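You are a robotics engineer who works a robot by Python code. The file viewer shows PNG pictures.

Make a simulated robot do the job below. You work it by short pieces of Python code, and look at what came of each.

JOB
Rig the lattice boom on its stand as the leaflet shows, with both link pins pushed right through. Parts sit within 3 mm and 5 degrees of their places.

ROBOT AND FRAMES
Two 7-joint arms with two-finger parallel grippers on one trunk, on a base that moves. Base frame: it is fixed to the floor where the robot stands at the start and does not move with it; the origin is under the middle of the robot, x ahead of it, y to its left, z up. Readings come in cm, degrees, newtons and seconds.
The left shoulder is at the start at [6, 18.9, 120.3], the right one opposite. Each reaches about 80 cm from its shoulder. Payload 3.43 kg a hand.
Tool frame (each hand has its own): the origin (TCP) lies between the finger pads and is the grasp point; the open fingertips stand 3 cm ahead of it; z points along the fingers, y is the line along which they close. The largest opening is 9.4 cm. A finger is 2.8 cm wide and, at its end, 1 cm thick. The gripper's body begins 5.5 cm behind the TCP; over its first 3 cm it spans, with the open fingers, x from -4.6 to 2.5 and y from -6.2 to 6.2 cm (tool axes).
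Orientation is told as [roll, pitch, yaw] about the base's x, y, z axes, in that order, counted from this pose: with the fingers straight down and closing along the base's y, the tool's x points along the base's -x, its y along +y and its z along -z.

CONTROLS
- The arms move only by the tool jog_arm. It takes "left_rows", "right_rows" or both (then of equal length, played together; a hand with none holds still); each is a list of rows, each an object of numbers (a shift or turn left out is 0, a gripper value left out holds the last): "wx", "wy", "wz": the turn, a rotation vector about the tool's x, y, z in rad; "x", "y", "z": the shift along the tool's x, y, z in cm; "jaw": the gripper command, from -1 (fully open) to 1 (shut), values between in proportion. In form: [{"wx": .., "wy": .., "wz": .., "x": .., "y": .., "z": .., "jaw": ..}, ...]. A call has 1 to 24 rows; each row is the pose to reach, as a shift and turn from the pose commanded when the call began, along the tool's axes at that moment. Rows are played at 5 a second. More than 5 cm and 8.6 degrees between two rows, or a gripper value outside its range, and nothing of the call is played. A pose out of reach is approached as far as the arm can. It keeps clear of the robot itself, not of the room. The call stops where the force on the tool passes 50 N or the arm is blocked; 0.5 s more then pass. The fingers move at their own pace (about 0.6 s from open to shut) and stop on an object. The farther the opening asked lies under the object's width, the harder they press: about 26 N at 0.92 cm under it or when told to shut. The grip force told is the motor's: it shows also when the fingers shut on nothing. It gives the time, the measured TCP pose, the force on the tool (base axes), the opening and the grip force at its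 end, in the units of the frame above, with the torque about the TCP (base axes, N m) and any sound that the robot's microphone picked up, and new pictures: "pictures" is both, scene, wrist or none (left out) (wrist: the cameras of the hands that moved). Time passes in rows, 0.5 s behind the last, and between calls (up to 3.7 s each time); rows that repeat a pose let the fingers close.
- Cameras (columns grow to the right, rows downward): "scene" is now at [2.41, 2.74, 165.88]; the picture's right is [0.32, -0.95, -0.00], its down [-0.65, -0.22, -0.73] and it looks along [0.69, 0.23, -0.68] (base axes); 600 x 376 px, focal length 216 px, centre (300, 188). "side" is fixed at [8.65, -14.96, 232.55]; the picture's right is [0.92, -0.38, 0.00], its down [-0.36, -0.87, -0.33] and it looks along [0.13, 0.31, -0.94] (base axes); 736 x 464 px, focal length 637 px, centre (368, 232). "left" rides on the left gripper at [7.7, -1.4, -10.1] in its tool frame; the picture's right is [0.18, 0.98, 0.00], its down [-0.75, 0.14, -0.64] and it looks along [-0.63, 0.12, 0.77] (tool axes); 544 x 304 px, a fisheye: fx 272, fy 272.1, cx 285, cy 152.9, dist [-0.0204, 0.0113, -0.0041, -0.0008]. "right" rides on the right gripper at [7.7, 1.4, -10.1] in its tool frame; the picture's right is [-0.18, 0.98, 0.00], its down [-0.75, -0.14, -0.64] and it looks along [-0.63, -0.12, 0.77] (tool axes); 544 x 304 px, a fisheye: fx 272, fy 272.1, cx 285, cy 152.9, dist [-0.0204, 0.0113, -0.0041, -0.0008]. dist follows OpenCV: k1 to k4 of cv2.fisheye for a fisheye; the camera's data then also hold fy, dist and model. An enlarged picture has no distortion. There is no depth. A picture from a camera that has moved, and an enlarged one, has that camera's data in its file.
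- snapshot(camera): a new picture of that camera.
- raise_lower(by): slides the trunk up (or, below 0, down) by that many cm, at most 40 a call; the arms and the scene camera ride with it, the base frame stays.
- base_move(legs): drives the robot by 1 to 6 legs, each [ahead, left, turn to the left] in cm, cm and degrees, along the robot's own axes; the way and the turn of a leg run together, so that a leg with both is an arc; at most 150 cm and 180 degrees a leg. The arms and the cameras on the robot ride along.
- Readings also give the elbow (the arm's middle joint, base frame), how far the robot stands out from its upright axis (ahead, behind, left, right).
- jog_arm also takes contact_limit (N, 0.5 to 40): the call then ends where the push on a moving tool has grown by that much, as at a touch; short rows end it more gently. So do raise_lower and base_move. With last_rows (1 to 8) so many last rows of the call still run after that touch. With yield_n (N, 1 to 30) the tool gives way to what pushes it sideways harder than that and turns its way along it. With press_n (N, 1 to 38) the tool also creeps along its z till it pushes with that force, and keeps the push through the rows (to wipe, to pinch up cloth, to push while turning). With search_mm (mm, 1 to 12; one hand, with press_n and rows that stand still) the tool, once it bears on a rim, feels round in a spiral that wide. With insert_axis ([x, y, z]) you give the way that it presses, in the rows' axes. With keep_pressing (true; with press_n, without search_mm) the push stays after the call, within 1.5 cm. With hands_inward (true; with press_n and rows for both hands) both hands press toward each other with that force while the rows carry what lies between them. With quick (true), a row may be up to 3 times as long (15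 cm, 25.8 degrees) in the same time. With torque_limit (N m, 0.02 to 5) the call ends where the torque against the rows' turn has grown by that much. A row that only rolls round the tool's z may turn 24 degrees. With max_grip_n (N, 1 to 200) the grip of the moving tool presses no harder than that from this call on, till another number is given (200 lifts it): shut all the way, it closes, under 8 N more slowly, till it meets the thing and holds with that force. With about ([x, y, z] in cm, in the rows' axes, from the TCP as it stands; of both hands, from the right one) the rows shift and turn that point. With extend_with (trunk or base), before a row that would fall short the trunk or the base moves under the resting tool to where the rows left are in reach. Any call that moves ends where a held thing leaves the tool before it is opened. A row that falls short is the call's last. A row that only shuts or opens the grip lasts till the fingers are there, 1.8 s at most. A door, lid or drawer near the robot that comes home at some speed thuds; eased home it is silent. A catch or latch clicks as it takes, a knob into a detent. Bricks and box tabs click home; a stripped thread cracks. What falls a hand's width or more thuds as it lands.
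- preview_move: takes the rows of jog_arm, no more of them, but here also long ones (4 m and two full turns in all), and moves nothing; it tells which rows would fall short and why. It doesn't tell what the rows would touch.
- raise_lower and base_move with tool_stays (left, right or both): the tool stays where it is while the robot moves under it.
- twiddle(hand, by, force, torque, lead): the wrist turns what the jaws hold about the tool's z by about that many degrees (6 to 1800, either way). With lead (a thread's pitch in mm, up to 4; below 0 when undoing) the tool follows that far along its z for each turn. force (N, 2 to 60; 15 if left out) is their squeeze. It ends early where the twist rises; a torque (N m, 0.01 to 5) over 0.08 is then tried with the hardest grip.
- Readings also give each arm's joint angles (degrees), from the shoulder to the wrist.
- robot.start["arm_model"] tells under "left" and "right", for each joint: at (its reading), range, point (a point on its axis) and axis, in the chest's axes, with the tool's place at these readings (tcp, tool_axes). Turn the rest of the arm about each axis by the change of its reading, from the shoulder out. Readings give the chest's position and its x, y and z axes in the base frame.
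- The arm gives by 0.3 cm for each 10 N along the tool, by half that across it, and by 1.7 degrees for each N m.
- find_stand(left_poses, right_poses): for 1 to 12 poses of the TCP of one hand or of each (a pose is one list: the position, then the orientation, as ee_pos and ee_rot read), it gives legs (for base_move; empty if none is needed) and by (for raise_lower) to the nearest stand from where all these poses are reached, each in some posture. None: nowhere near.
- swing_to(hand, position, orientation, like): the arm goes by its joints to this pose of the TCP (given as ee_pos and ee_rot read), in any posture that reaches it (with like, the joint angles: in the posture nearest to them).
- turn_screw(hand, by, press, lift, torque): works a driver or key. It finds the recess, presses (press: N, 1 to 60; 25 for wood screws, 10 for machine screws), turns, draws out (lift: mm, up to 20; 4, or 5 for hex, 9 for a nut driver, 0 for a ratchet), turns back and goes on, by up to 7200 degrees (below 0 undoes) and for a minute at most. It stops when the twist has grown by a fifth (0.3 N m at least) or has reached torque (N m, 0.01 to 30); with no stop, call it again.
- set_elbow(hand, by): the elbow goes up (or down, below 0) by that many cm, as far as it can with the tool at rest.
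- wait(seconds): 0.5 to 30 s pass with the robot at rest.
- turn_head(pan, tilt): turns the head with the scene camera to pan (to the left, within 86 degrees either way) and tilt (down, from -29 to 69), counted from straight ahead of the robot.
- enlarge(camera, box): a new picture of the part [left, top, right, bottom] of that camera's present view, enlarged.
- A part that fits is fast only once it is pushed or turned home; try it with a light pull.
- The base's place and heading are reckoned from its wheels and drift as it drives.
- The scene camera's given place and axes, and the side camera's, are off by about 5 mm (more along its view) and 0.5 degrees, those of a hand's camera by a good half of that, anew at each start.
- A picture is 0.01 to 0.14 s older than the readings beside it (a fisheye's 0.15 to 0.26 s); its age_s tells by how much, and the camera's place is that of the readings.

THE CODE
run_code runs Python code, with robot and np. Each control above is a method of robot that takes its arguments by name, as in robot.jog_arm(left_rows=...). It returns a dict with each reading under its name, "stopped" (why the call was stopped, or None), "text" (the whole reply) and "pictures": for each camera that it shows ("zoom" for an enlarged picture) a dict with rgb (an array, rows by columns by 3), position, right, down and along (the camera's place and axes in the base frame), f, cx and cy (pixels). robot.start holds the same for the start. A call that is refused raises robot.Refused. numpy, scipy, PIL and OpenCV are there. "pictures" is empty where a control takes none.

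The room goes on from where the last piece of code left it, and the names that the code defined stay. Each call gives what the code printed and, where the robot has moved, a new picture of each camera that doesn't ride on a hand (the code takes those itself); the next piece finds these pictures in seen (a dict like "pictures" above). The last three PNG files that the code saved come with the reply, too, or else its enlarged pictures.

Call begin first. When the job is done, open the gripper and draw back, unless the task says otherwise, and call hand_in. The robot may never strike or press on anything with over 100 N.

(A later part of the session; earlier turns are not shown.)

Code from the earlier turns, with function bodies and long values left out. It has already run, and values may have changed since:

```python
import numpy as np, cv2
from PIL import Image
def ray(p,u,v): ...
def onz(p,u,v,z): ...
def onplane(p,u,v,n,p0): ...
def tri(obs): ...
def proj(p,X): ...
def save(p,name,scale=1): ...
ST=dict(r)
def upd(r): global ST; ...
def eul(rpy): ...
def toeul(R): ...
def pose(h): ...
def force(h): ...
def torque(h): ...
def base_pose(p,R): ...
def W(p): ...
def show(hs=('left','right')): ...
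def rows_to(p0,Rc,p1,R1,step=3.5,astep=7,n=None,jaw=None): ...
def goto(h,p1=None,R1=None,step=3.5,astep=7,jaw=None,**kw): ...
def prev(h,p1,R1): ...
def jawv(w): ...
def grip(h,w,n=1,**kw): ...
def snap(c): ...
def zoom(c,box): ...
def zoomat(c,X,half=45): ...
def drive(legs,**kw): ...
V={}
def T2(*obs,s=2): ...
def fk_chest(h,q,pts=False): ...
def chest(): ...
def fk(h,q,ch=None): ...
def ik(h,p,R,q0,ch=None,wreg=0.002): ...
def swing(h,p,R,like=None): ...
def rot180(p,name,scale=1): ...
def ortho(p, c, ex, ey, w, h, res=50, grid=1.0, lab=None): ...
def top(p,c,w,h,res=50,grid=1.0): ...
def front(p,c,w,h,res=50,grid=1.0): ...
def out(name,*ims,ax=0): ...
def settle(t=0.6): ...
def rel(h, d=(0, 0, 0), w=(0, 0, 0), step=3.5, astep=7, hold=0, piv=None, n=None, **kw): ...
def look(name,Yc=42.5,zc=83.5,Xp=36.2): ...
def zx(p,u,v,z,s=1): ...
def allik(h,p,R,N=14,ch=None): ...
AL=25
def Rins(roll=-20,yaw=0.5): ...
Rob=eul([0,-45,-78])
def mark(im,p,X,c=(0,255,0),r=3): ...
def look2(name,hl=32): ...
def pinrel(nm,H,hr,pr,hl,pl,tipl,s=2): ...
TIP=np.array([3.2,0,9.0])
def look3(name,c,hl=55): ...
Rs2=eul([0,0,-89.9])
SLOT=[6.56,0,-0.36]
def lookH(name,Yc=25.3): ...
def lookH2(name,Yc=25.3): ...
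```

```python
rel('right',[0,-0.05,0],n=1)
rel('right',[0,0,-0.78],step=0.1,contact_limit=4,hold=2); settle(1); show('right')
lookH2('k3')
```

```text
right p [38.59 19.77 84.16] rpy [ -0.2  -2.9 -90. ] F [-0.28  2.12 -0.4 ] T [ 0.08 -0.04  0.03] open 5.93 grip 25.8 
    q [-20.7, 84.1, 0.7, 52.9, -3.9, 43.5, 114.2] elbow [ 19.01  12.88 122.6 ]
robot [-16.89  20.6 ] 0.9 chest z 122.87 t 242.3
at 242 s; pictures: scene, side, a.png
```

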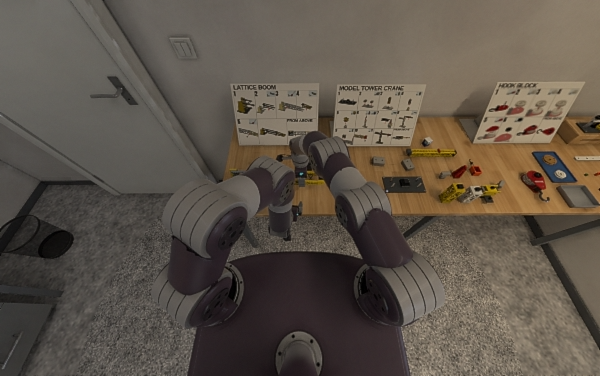

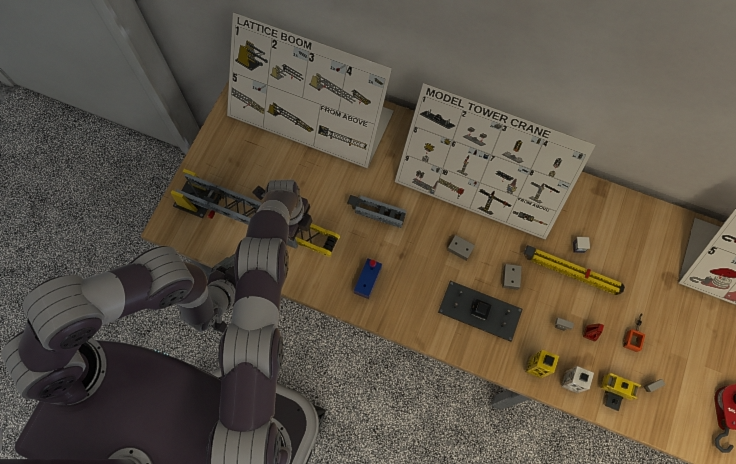

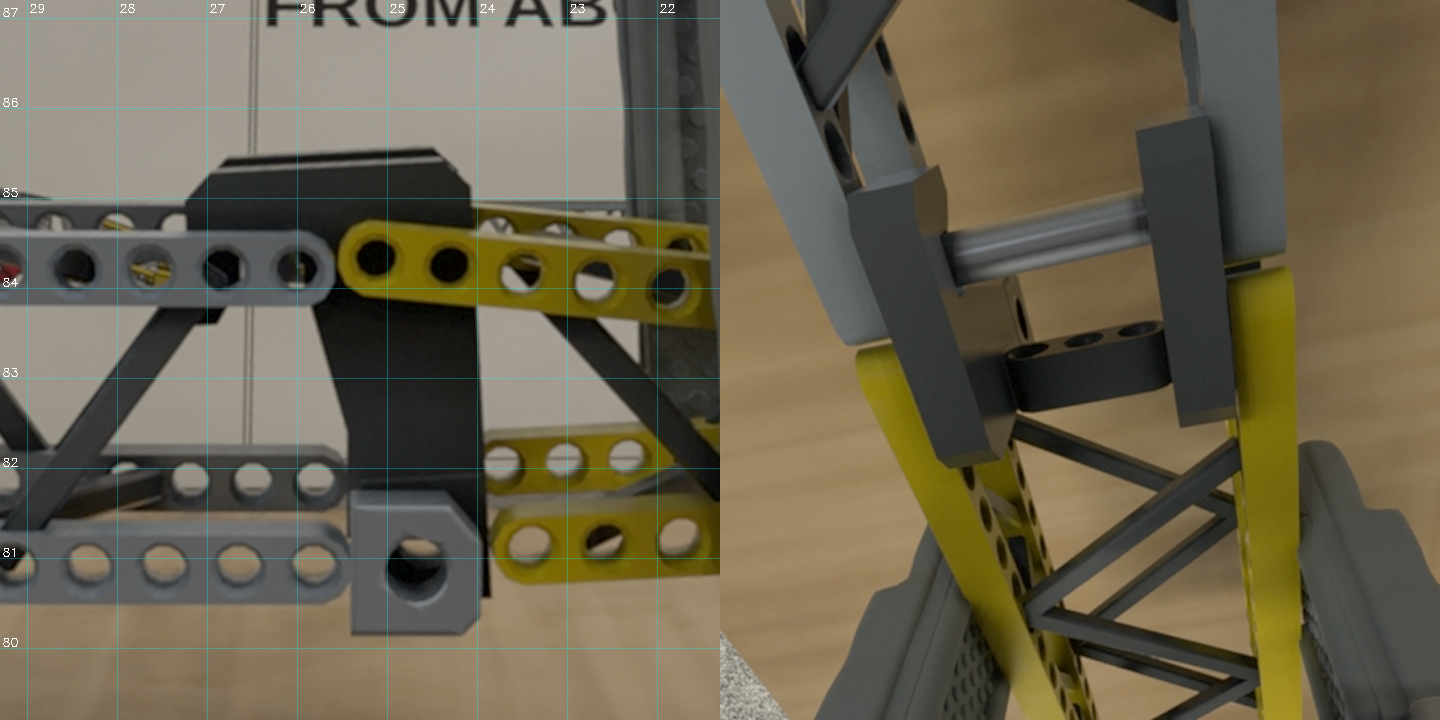

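```python
rel('right',[0.02,0.03,-0.07],n=1,hold=2); show('right')
for i in range(3):
    rel('right',[0,0,0],[0.95,0,0],piv=SLOT,n=2,hold=3); show('right')
settle(1); lookH2('k4')
```

```text
right p [38.74 19.71 84.14] rpy [ -0.1  -2.9 -90. ] F [-1.13  1.56  0.4 ] T [ 0.04 -0.01  0.1 ] open 5.93 grip 25.7 
    q [-20.6, 84.2, 0.6, 52.8, -3.8, 43.5, 114.0] elbow [ 19.37  12.98 122.32]
robot [-16.89  20.6 ] 0.9 chest z 122.87 t 243.0
right p [38.68 19.71 84.13] rpy [  0.   -2.4 -90. ] F [ 0.49  1.77 -0.2 ] T [0.04 0.01 0.02] open 5.93 grip 25.8 
    q [-20.5, 83.8, 0.9, 53.4, -3.1, 42.8, 113.4] elbow [ 19.08  13.05 122.42]
robot [-16.89  20.6 ] 0.9 chest z 122.87 t 244.7
right p [38.83 19.75 84.01] rpy [ -0.3  -1.5 -90. ] F [ 0.28  1.84 -0.1 ] T [ 0.08 -0.01  0.  ] open 5.93 grip 26.3 
    q [-20.2, 83.9, 1.0, 53.3, -1.9, 42.4, 112.1] elbow [ 19.46  13.01 122.57]
robot [-16.89  20.6 ] 0.9 chest z 122.87 t 245.8
right p [38.74 19.78 83.97] rpy [  0.1  -0.3 -89.8] F [ 0.    4.53 -0.2 ] T [-0.02 -0.01  0.07] open 5.93 grip 25.7 
    q [-19.8, 83.1, 1.6, 54.4, -0.5, 40.8, 110.4] elbow [ 19.34  12.75 122.88]
robot [-16.89  20.6 ] 0.9 chest z 122.87 t 246.9
at 248 s; pictures: scene, side, a.png
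```

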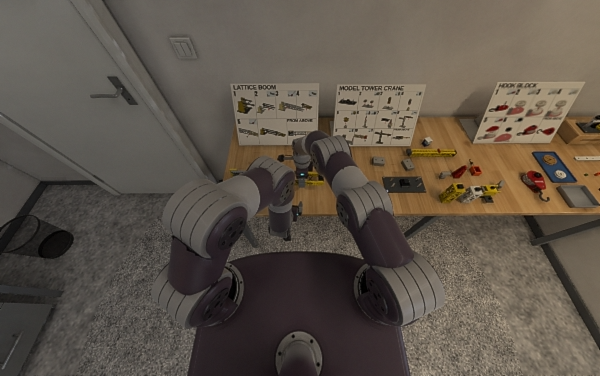

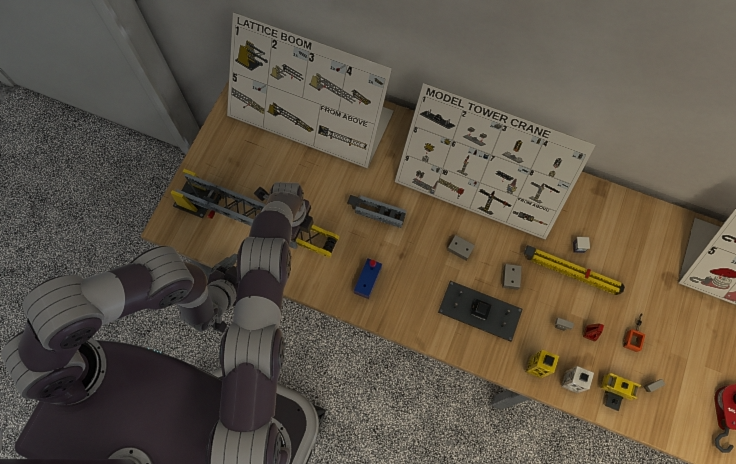

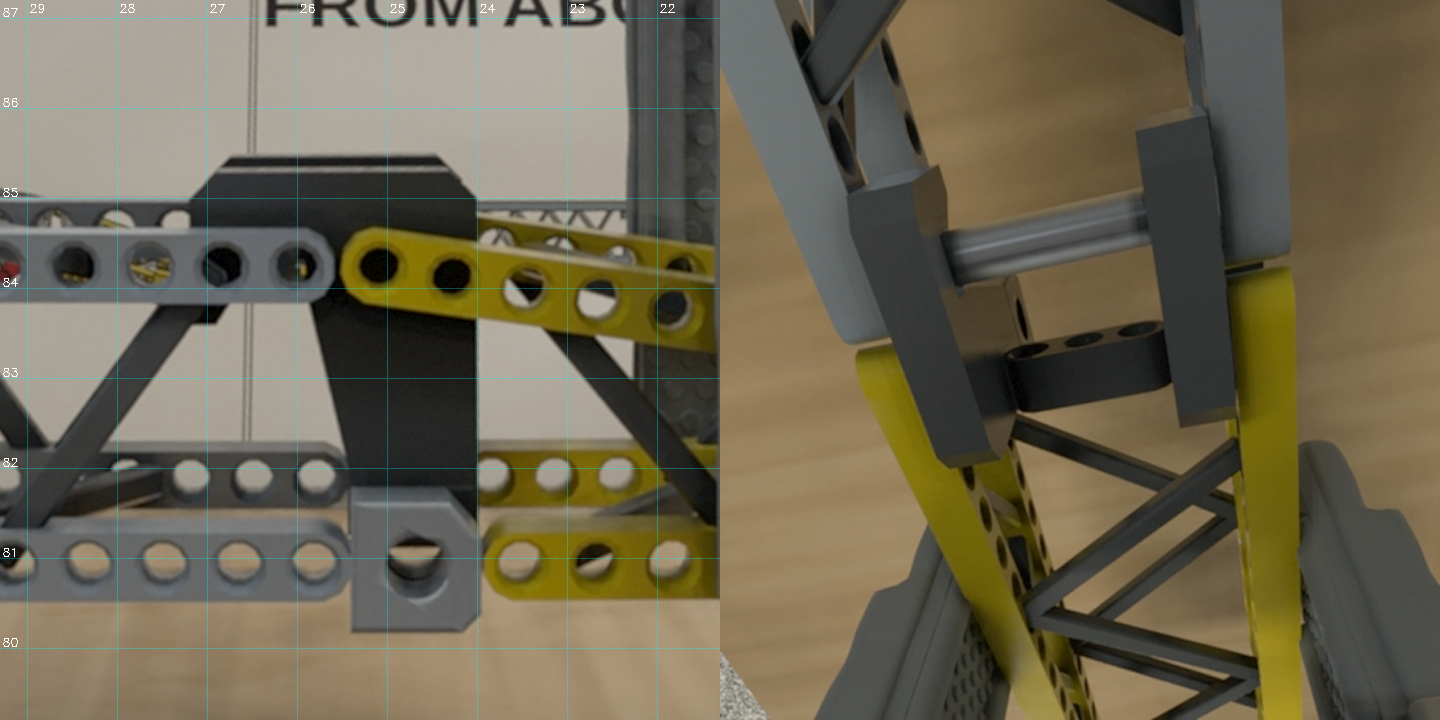

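```python
rel('right',[0,0.06,0],n=1,hold=2); show('right')
upd(robot.jog_arm(right_rows=[{'jaw':jawv(w)} for w in (5.2,5.6,5.9,6.2,6.5,6.8)])); settle(1); show('right')
lookH2('k5'); Image.open('a.png').save('b.png')
grip('right',8.5)
rel('right',[0,0,12],step=1.5)
goto('left',[24,25.0,81.5],eul([0,-55,-5]),step=1.5,astep=4); settle(); show()
V['e2']=zoomat('left',[35.7,24.7,81.0],40); print(V['e2']['position'])
out('a.png',front('e2',[35.7,24.7,81.5],6,4,res=150,grid=0.5))
```

```text
right p [38.74 19.78 83.97] rpy [  0.1  -0.3 -89.8] F [-0.21  4.31 -0.6 ] T [-0.01  0.03  0.04] open 5.93 grip 25.9 
    q [-19.8, 83.1, 1.6, 54.4, -0.5, 40.8, 110.5] elbow [ 19.34  12.75 122.88]
robot [-16.89  20.6 ] 0.9 chest z 122.87 t 248.6
right p [38.73 19.68 83.91] rpy [ -0.1  -0.3 -89.7] F [0.92 0.35 0.6 ] T [0.02 0.01 0.01] open 6.76 grip 0.0 
    q [-19.7, 83.4, 1.5, 54.0, -0.4, 41.2, 110.3] elbow [ 19.33  12.76 122.5 ]
robot [-16.89  20.6 ] 0.9 chest z 122.87 t 252.0
left p [24.31 24.96 81.61] rpy [ -0.1 -55.   -5.1] F [ 0.35 -0.21  0.3 ] T [0.01 0.02 0.  ] open 9.42 grip 0.1 
    q [-35.9, 52.1, 72.1, 66.1, 27.2, -64.1, 5.8] elbow [  8.49  25.82 120.78]
right p [38.71 19.53 95.72] rpy [  0.1  -0.2 -89.7] F [-0.07 -0.07  0.  ] T [-0.01  0.01 -0.03] open 8.47 grip 0.0 
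    q [-19.7, 64.7, 2.2, 66.8, -0.4, 46.2, 110.3] elbow [ 17.93  12.03 132.81]
robot [-16.89  20.6 ] 0.9 chest z 122.87 t 256.4
[11.31 24.64 81.27]
at 256 s; pictures: scene, side, b.png, a.png
```

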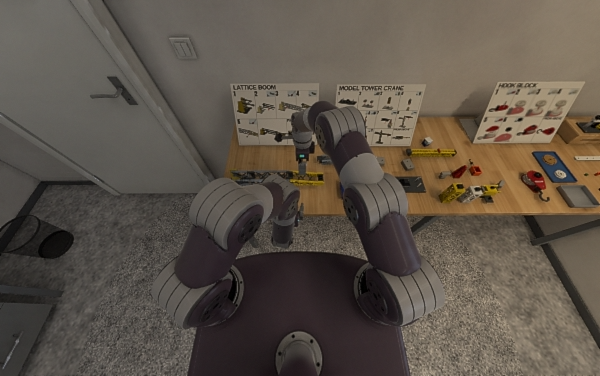

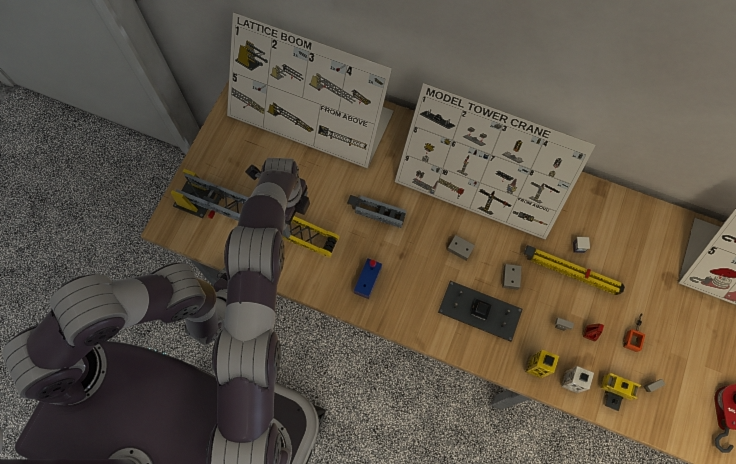

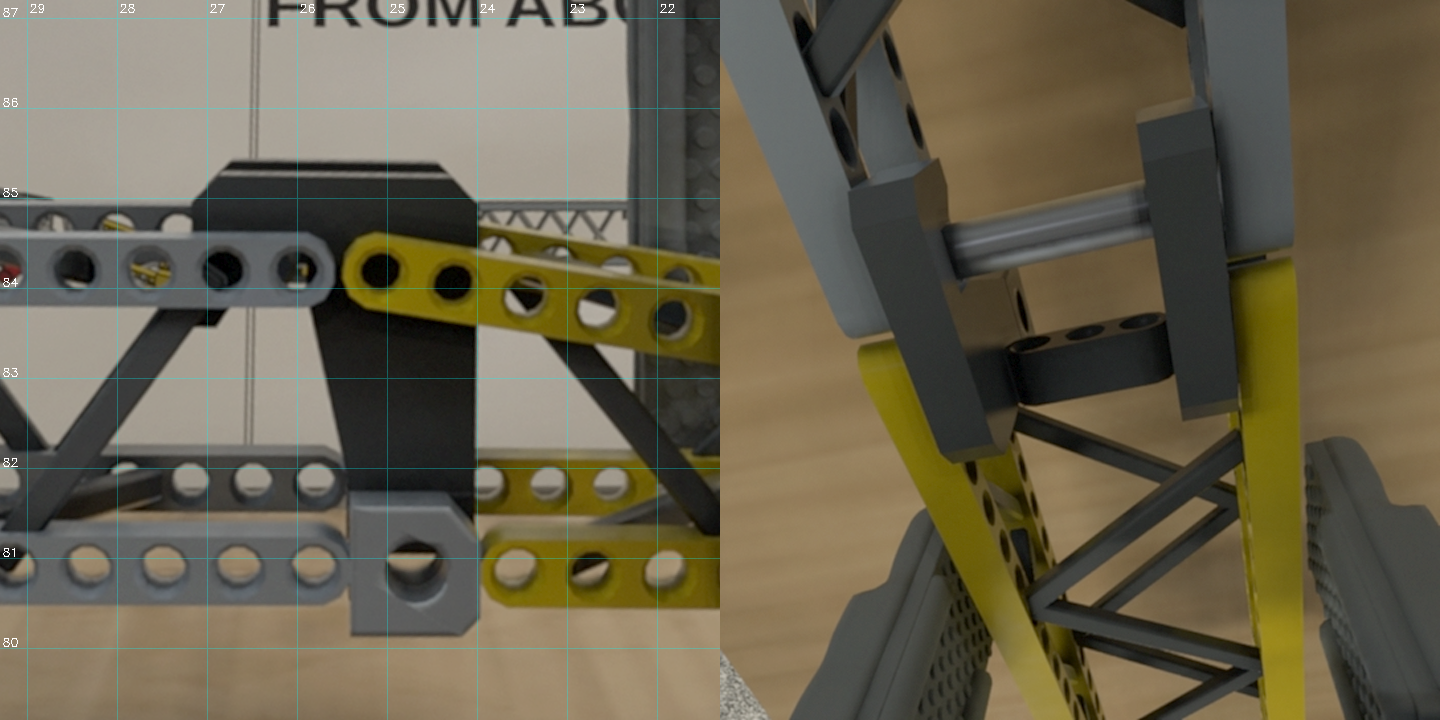

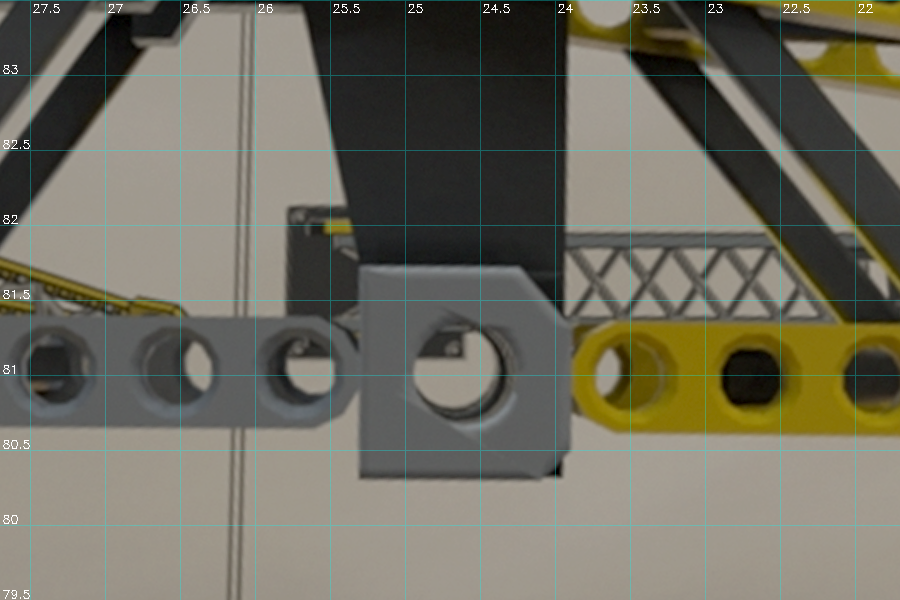

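```python
goto('left',[19,32,98],eul([0,-50,-5]),step=2.5)
swing('left',[21,45,98],Rob,like=[32,19,64,73,-127,-57,26])
goto('left',[25,46,86],Rob,step=2)
goto('right',[37,0,96],eul([0,0,-85]),jaw=jawv(3.4)); settle()
V['q1']=zoomat('right',[38,-1,82],70)
Rp=eul([0,-AL,-85]); Hc=np.array([38.3,-1.2,83.2]); Pp=Hc-2.6*Rp[:,2]
goto('right',Pp+[0,0,8],Rp,astep=5)
goto('right',Pp+[0,0,3],Rp,step=1.5); settle(); show()
V['q2']=zoom('right',[200,20,380,180]); save(V['q1'],'a.png',2); save(V['q2'],'b.png',2)
```

```text
left p [25.04 45.97 86.07] rpy [ -0.1 -44.9 -78.4] F [0.21 0.07 0.1 ] T [0.03 0.03 0.  ] open 9.42 grip 0.0 
    q [31.7, 49.7, 51.5, 60.8, -124.5, -53.4, 21.0] elbow [ 11.87  53.91 125.39]
right p [38.03 -0.14 88.65] rpy [  0.1 -24.9 -85. ] F [ 0.07  0.07 -0.4 ] T [-0.01  0.02 -0.01] open 3.45 grip 0.0 
    q [-7.6, 66.2, 9.5, 72.4, -40.3, 40.6, 126.1] elbow [ 19.91   6.06 128.71]
robot [-16.89  20.6 ] 0.9 chest z 121.46 t 269.7
at 270 s; pictures: scene, side, a.png, b.png
```

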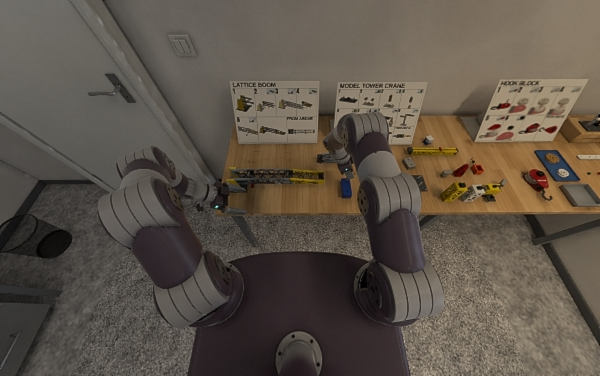

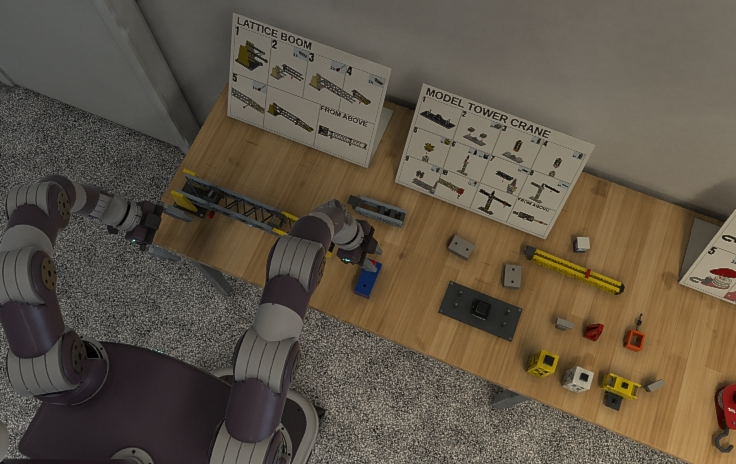

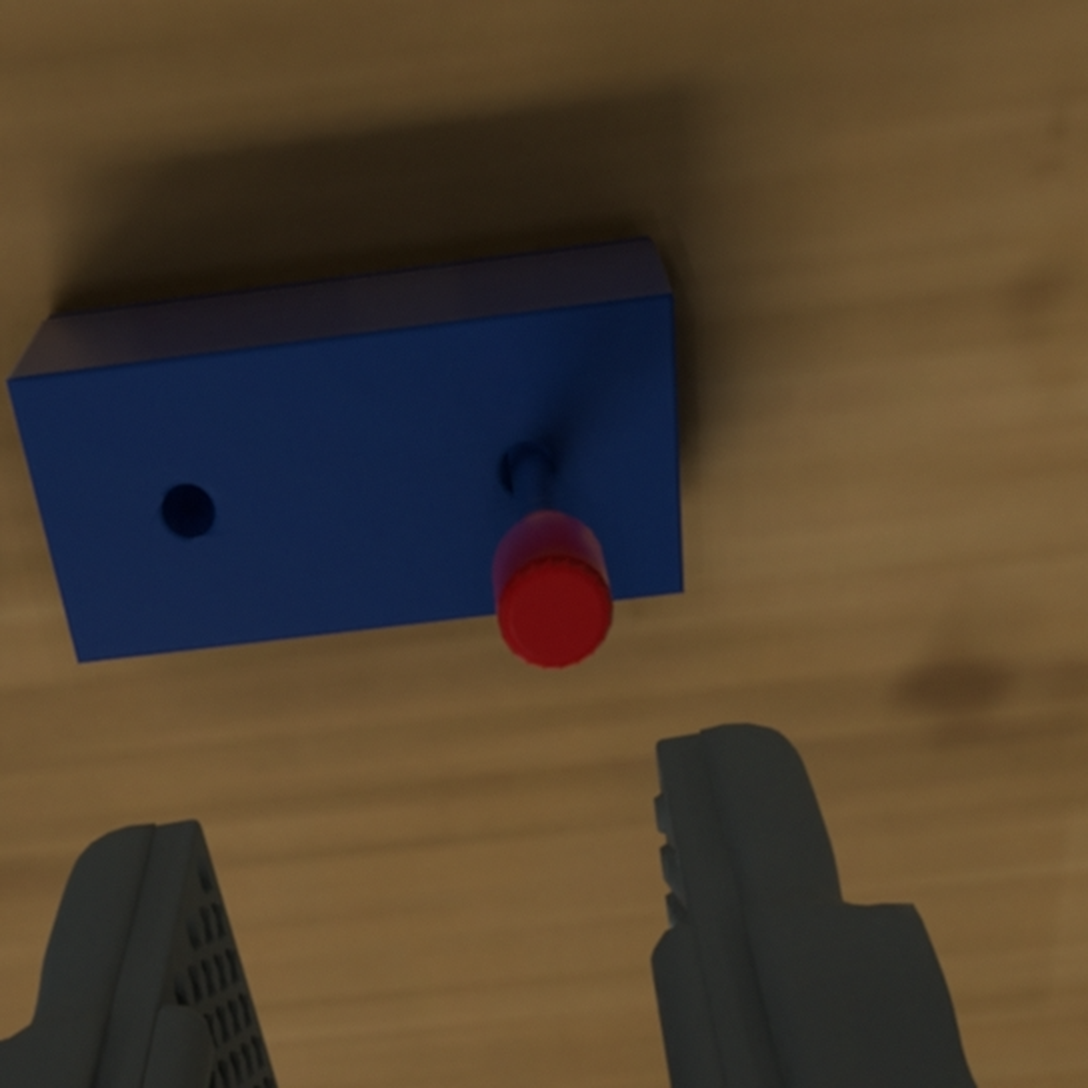

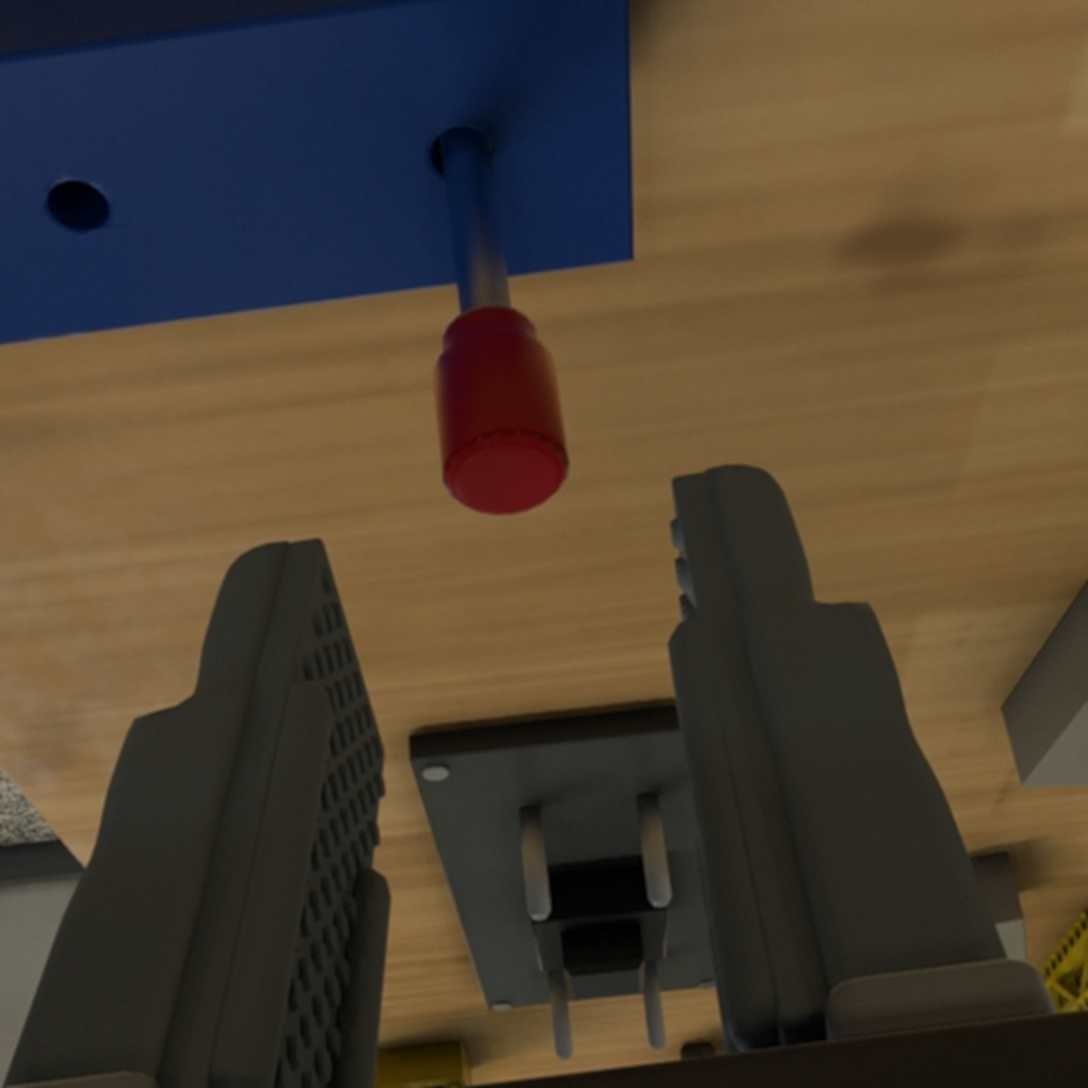

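```python
print(T2(('q1',555,612),('q2',506,471)),T2(('q1',529,468),('q2',463,153)))
ht=onz(V['q2'],506/2,471/2,83.95); print(ht)
Pp=ht+np.array([-0.9*np.cos(np.radians(85)),0.9*np.sin(np.radians(85)),1.62]); p_,R_=pose('right'); print(Pp)
rel('right',[Pp[0]-p_[0],Pp[1]-p_[1],0],n=1)
rel('right',[0,0,Pp[2]-p_[2]],step=0.5,contact_limit=4); settle(); show('right')
V['q3']=zoom('right',[200,20,380,180]); V['q3l']=zoomat('left',ht,30)
out('a.png',np.array(V['q3']['rgb'],np.uint8),np.array(V['q3l']['rgb'],np.uint8)[::-1,::-1],ax=1)
```

```text
(array([38.29, -0.47, 84.47]), [0.048, 0.048]) (array([38.16, -0.27, 79.85]), [0.061, 0.061])
[38.34 -1.08 83.95]
[38.26 -0.18 85.57]
right p [38.43 -0.13 85.8 ] rpy [  0.1 -24.9 -85. ] F [-0.28  0.71  0.1 ] T [0.   0.07 0.04] open 3.45 grip 0.0 
    q [-7.5, 71.5, 9.3, 67.6, -40.6, 40.3, 126.5] elbow [ 20.43   5.62 125.84]
robot [-16.89  20.6 ] 0.9 chest z 121.46 t 272.8
at 273 s; pictures: scene, side, a.png
```

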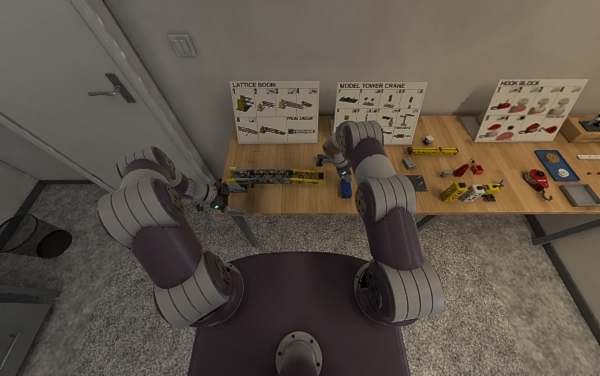

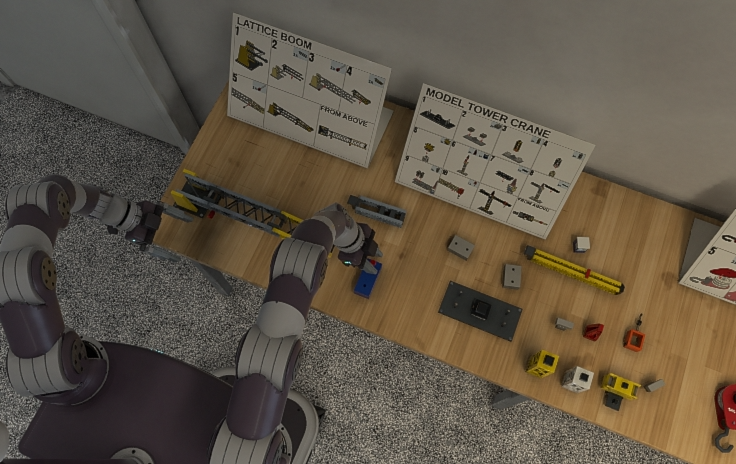

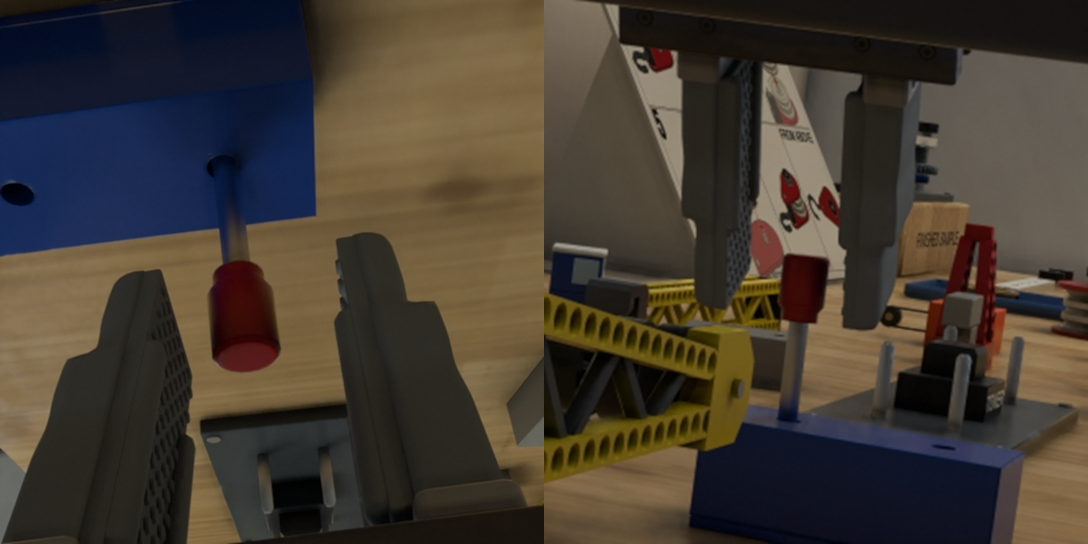

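```python
rel('right',[-0.22,0,-0.12],n=2)
upd(robot.jog_arm(right_rows=[{'jaw':jawv(w)} for w in (2.6,2.0,1.6,1.2)])); grip('right',0,n=2); settle(); show('right')
V['q4']=zoom('right',[200,20,380,180])
rel('right',[0,0,1.5],step=0.3,contact_limit=6)
rel('right',[0,0,3],step=0.5,contact_limit=6); settle(); show('right')
V['q5']=zoom('right',[200,0,380,160])
out('a.png',np.array(V['q4']['rgb'],np.uint8),np.array(V['q5']['rgb'],np.uint8),ax=1)
```

```text
right p [38.12 -0.04 85.64] rpy [ -0.4 -25.2 -84.9] F [ 0.14 -1.41  0.4 ] T [-0.04  0.02  0.02] open 1.29 grip 23.2 
    q [-7.8, 71.6, 9.5, 67.6, -40.6, 40.6, 126.7] elbow [ 20.53   5.88 125.75]
robot [-16.89  20.6 ] 0.9 chest z 121.46 t 276.3
right p [38.16  0.12 89.95] rpy [ -0.4 -25.  -84.8] F [-0.28 -0.28  0.3 ] T [0.01 0.02 0.03] open 1.29 grip 23.4 
    q [-7.8, 64.5, 9.7, 72.5, -39.1, 42.2, 124.7] elbow [ 19.69   5.9  129.5 ]
robot [-16.89  20.6 ] 0.9 chest z 121.46 t 280.4
at 280 s; pictures: scene, side, a.png
```

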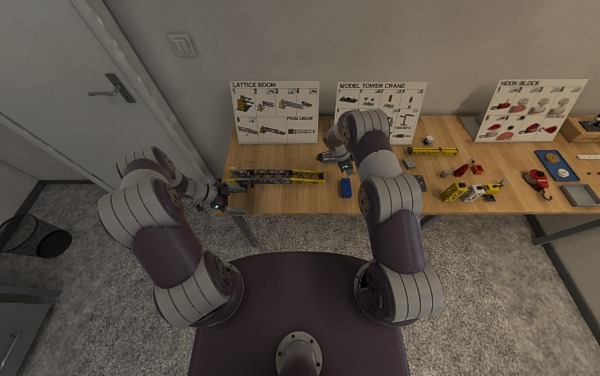

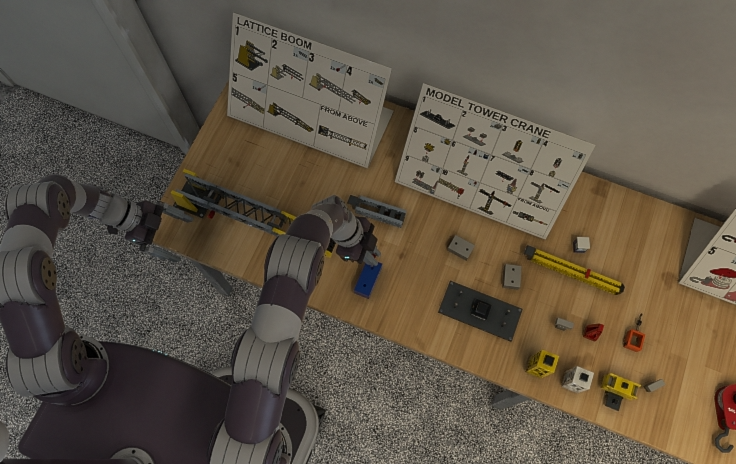

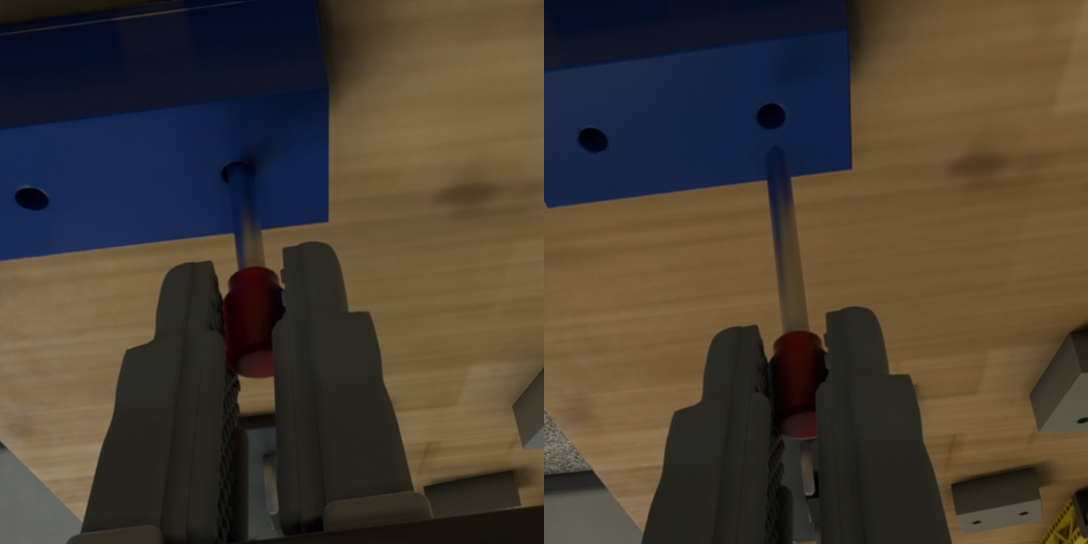

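```python
rel('right',[0,0,10],step=2)
goto('right',[26,-7,104],None,step=2.5)
Ri=Rins(-22,0.5)
q,e=ik('right',np.array([25,18.6,100.]),Ri,[-49,17,69,88,59,-63,153]); print(q,e)
swing('right',[25,18.6,100],Ri,like=q)
TIP=np.array([3.3,0,9.2])
goto('right',np.array([31.7,24.4,90])-Ri@TIP,Ri,step=2)
goto('right',np.array([33.2,24.4,81.1])-Ri@TIP,Ri,step=1.5); settle(); show()
TIP=np.array([3.2,0,9.0])
look2('j1',50)
```

```text
[-49.05  17.36  69.5   88.85  60.7  -64.75 151.9 ] 3.4125477693497615e-05
Traceback (most recent call last):
  File "code71", line 6, in <module>
    swing('right',[25,18.6,100],Ri,like=q)
    ~~~~~^^^^^^^^^^^^^^^^^^^^^^^^^^^^^^^^^
  File "code13", line 26, in swing
    return upd(robot.swing_to(hand=h,position=pp,orientation=oo,**kw))
               ~~~~~~~~~~~~~~^^^^^^^^^^^^^^^^^^^^^^^^^^^^^^^^^^^^^^^^
Refused: it found no way there; nothing moved
at 283 s; pictures: scene, side
```

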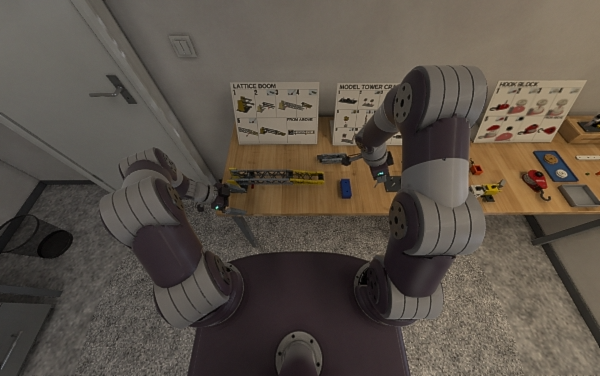

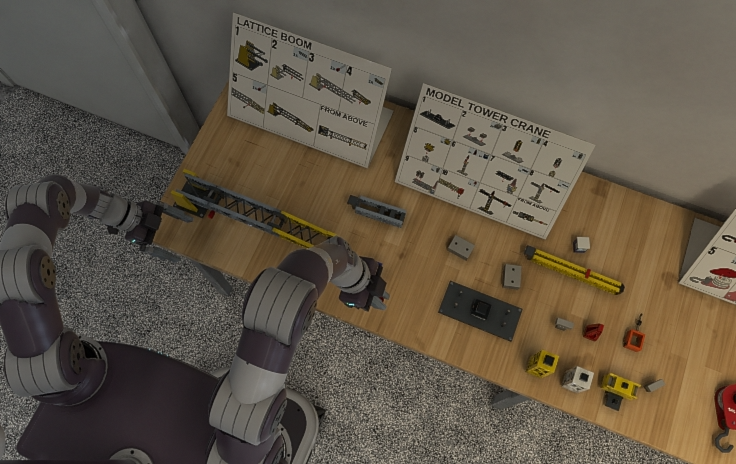

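```python
show('right')
for tgt in ([28,17,101],[30,15,102],[28,18,97]):
    q,e=ik('right',np.array(tgt,float),Ri,[-49,17,69,88,59,-63,153]); print(tgt,q,e)
    try:
        swing('right',tgt,Ri,like=q); break
    except robot.Refused as ex: print(ex)
settle(); show()
```

```text
right p [ 26.17  -6.64 104.19] rpy [ -0.1 -25.1 -84.7] F [-0.42 -0.57 -1.1 ] T [-0.   -0.01  0.  ] open 1.29 grip 23.8 
    q [0.1, 25.8, 18.6, 109.0, -48.4, 34.4, 127.8] elbow [  9.96   1.73 145.15]
robot [-16.89  20.6 ] 0.9 chest z 122.13 t 283.5
[28, 17, 101] [-42.03  16.14  68.46  88.6   54.58 -62.83 149.94] 0.00012272042853681922
it found no way there; nothing moved
[30, 15, 102] [-36.12  14.19  68.04  89.4   49.12 -61.26 149.11] 0.00026810990315107925
it found no way there; nothing moved
[28, 18, 97] [-43.55  25.57  69.14  80.98  55.12 -64.39 152.13] 0.00017979975719547848
it found no way there; nothing moved
left p [25.03 45.95 86.08] rpy [  0.  -44.9 -78.3] F [ 0.49 -0.21  0.3 ] T [-0.04  0.01 -0.01] open 9.42 grip 0.0 
    q [31.6, 51.0, 51.2, 59.9, -124.4, -53.2, 20.8] elbow [ 11.96  53.84 125.34]
right p [ 26.21  -6.61 104.2 ] rpy [ -0.1 -25.1 -84.7] F [-0.   -0.42 -0.3 ] T [-0.01  0.01  0.02] open 1.29 grip 23.8 
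    q [0.0, 25.8, 18.6, 109.0, -48.3, 34.5, 127.7] elbow [  9.67   1.86 145.26]
robot [-16.89  20.6 ] 0.9 chest z 122.12 t 284.1
at 284 s; pictures: scene, side
```

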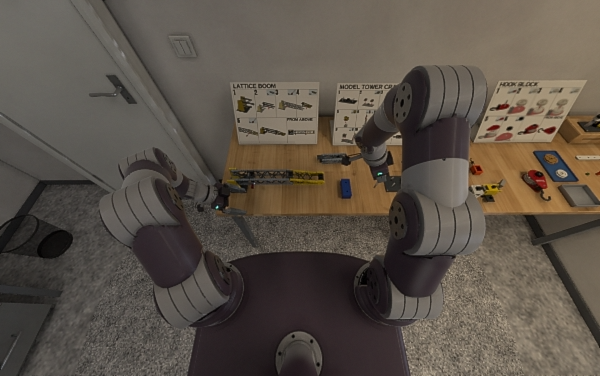

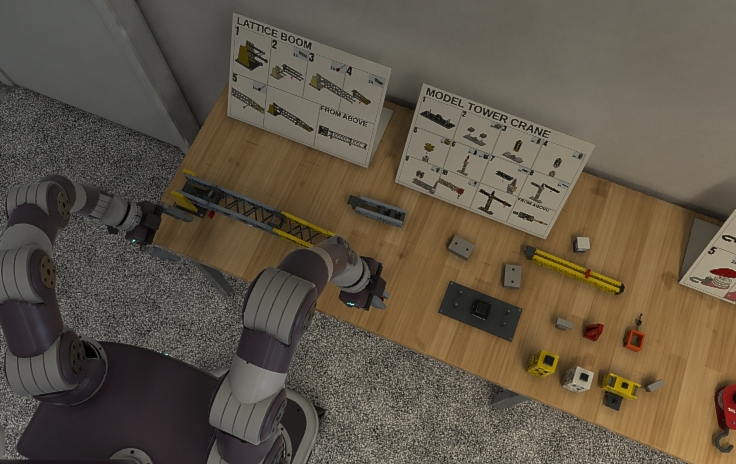

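```python
q0=np.array(ST['right_joint angles']); q1,_=ik('right',np.array([25,18.6,100.]),Ri,[-49,17,69,88,59,-63,153])
for s in np.linspace(0,1,9):
    qq=q0+(q1-q0)*s; p_,R_,P_=fk('right',qq); print(round(s,2),p_,'tip',p_+R_@TIP,np.round(qq))
```

```text
0.0 [ 25.85  -6.63 104.2 ] tip [25.92 -7.55 94.69] [  0.  26.  19. 109. -48.  34. 128.]
0.12 [ 26.62   1.63 100.94] tip [27.81  2.95 91.55] [ -6.  25.  25. 106. -35.  22. 131.]
0.25 [27.27  9.04 98.96] tip [29.79 12.06 90.26] [-12.  24.  31. 104. -21.  10. 134.]
0.38 [27.85 15.03 97.93] tip [31.86 19.08 90.27] [-18.  23.  38. 101.  -7.  -3. 137.]
0.5 [28.28 19.26 97.53] tip [33.85 23.57 91.08] [-25.  22.  44.  99.   6. -15. 140.]
0.62 [28.42 21.59 97.55] tip [35.47 25.44 92.38] [-31.  20.  50.  96.  20. -28. 143.]
0.75 [28.05 22.07 97.91] tip [36.34 24.86 94.07] [-37.  19.  57.  94.  33. -40. 146.]
0.88 [26.96 20.94 98.68] tip [36.1  22.29 96.26] [-43.  18.  63.  91.  47. -52. 149.]
1.0 [ 25.   18.6 100. ] tip [34.51 18.34 99.16] [-49.  17.  70.  89.  61. -65. 152.]
at 284 s; pictures: none, as the robot has not moved
```

```python
goto('right',[25,-7,109],None,step=2.5); show('right')
def tryswing(h,p_,R_,q0):
    q,e=ik(h,np.array(p_,float),R_,q0); print(np.round(p_,1),np.round(q),round(e,3))
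    try:
        swing(h,p_,R_,like=q); return True
    except robot.Refused as ex: print(ex); return False
ok=tryswing('right',[25,18.6,104],Ri,[-49,17,69,88,59,-63,153])
if not ok:
    qm=np.array([-22,12,48,106,8,-25,140.]); p_,R_,_=fk('right',qm)
    ok2=tryswing('right',p_,R_,qm)
settle(); show()
```

```text
right p [ 24.95  -7.25 108.95] rpy [ -0.1 -25.1 -84.8] F [ 0.14  0.14 -0.1 ] T [-0.03  0.   -0.03] open 1.29 grip 23.7 
    q [1.3, 19.0, 15.1, 112.8, -42.6, 38.5, 119.2] elbow [  6.64   1.56 148.24]
robot [-16.89  20.6 ] 0.9 chest z 122.11 t 284.9
[ 25.   18.6 104. ] [-49.  10.  66.  96.  62. -63. 148.] 0.0
it found no way there; nothing moved
[ 28.2  16.5 101.3] [-22.  12.  48. 106.   8. -25. 140.] 0.0
it found no way there; nothing moved
left p [25.03 45.95 86.08] rpy [  0.  -44.9 -78.3] F [-0.85 -0.28 -0.3 ] T [ 0.02  0.05 -0.03] open 9.42 grip 0.1 
    q [31.6, 51.1, 51.2, 59.9, -124.4, -53.3, 20.9] elbow [ 11.95  54.07 125.21]
right p [ 24.95  -7.26 108.93] rpy [ -0.1 -25.1 -84.7] F [-0.21 -0.07 -0.5 ] T [0.01 0.02 0.  ] open 1.29 grip 23.2 
    q [1.2, 19.0, 15.2, 112.8, -42.7, 38.5, 119.3] elbow [  6.43   1.35 148.05]
robot [-16.89  20.6 ] 0.9 chest z 122.12 t 285.5
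at 285 s; pictures: scene, side
```

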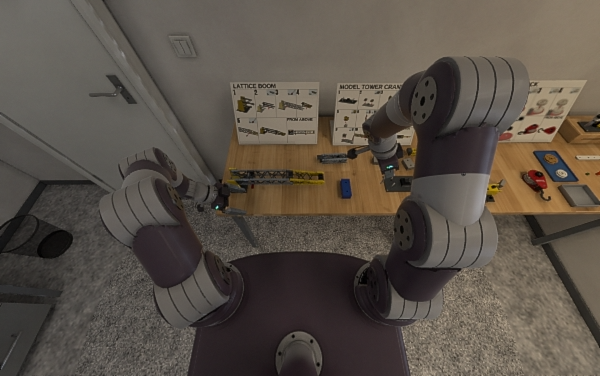

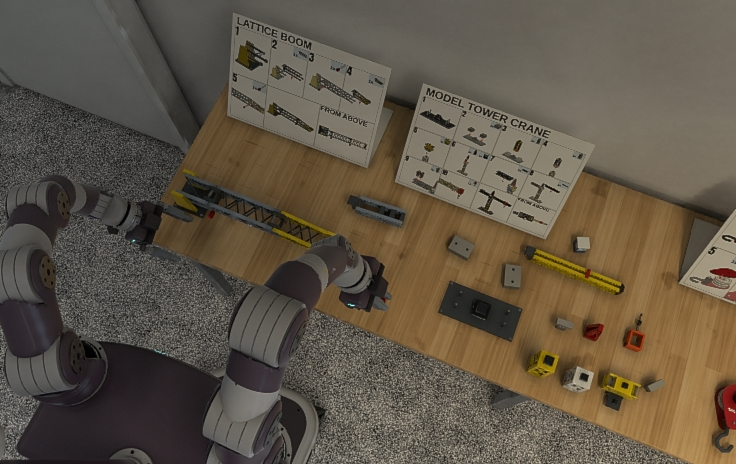

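```python
goto('left',[20,48,96],Rob,step=2)
ok=tryswing('right',[25,18.6,102],Ri,[-49,17,69,88,59,-63,153])
settle(); show()
```

```text
[ 25.   18.6 102. ] [-49.  13.  68.  92.  61. -64. 150.] 0.0
it found no way there; nothing moved
left p [19.89 47.95 95.88] rpy [  0.1 -44.9 -78.3] F [ 0.07  0.92 -0.4 ] T [ 0.03 -0.   -0.02] open 9.42 grip 0.0 
    q [38.6, 27.9, 54.0, 79.1, -130.5, -55.5, 20.3] elbow [  7.33  54.4  134.96]
right p [ 24.96  -7.25 108.93] rpy [ -0.1 -25.1 -84.7] F [0.14 0.99 0.2 ] T [-0.03 -0.01  0.04] open 1.29 grip 24.1 
    q [1.2, 19.0, 15.2, 112.8, -42.6, 38.5, 119.3] elbow [  6.43   1.35 148.05]
robot [-16.89  20.6 ] 0.9 chest z 122.12 t 287.8
at 288 s; pictures: scene, side
```

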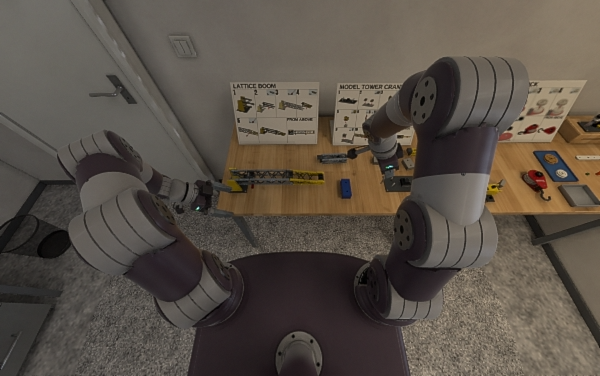

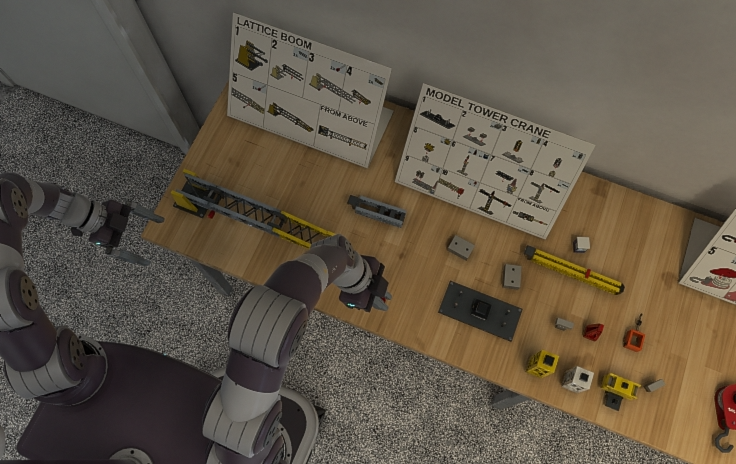

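```python
p_,R_=pose('right')
ok=tryswing('right',p_+[1,1,0],R_,ST['right_joint angles'])
def jrows(h,qs,n):
    q0=np.array(ST[h+'_joint angles']); p0,Rc,_=fk(h,q0); rows=[]
    for q1,k in zip(qs,n):
        for s in np.arange(1,k+1)/k:
            p1,R1,_=fk(h,q0+(np.array(q1)-q0)*s); rows.append(rows_to(p0,Rc,p1,R1,n=1)[0])
        q0=np.array(q1,float)
    return rows
qa=[-8,14,20,116,0,25,130]; qb=[-8,6,36,116,0,-25,135]
for qq in (qa,qb):
    p_,R_,_=fk('right',qq); print(p_,p_+R_@TIP)
print(robot.preview_move(right_rows=jrows('right',[qa,qb],[10,12]))['text'])
```

```text
[ 26.   -6.3 108.9] [ -1.  21.  14. 110. -41.  40. 119.] 0.0
[ 22.93   6.75 106.7 ] [25.37  9.6  97.91]
[ 32.12   8.14 109.7 ] [ 39.82  11.59 105.21]
every row is in reach
at 288 s; pictures: scene, side
```

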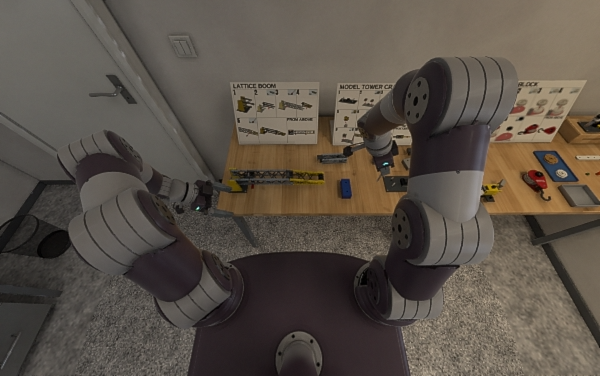

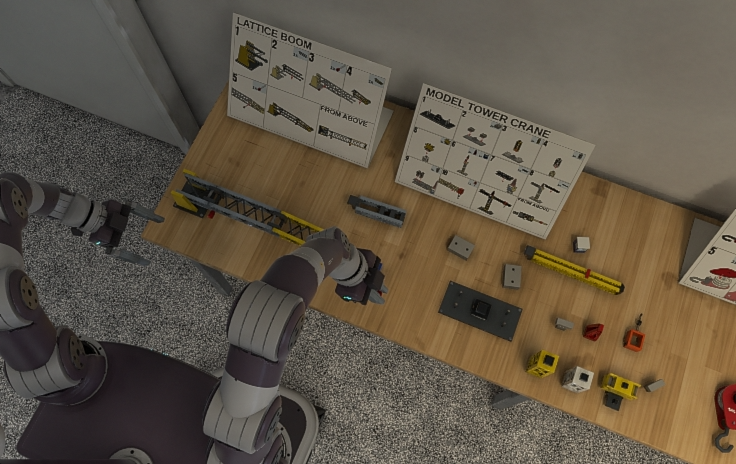

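```python
upd(robot.jog_arm(right_rows=jrows('right',[qa],[12]))); settle(); show('right')
qn=np.array(ST['right_joint angles']); qa2=qn.copy(); qa2[4]=0
qb=qa2+np.array([0,-6,14,0,0,-50,3])
upd(robot.jog_arm(right_rows=jrows('right',[qa2,qb],[2,16]))); settle(); show('right')
```

```text
right p [ 23.03   6.68 106.65] rpy [   3.6    3.  -121.4] F [ 0.42 -0.14 -0.3 ] T [0.01 0.02 0.02] open 1.29 grip 23.3 
    q [-7.8, 15.3, 17.5, 117.6, 0.1, 24.8, 129.7] elbow [  5.2    3.9  148.86]
robot [-16.89  20.6 ] 0.9 chest z 122.11 t 291.9
right p [ 32.88   8.13 109.6 ] rpy [  38.1   29.3 -114.1] F [-0.   -0.42  0.6 ] T [ 0.02 -0.01  0.05] open 1.29 grip 23.8 
    q [-7.8, 11.4, 28.1, 119.4, 0.5, -25.8, 132.3] elbow [  5.42   4.04 147.47]
robot [-16.89  20.6 ] 0.9 chest z 122.11 t 296.6
at 297 s; pictures: scene, side
```

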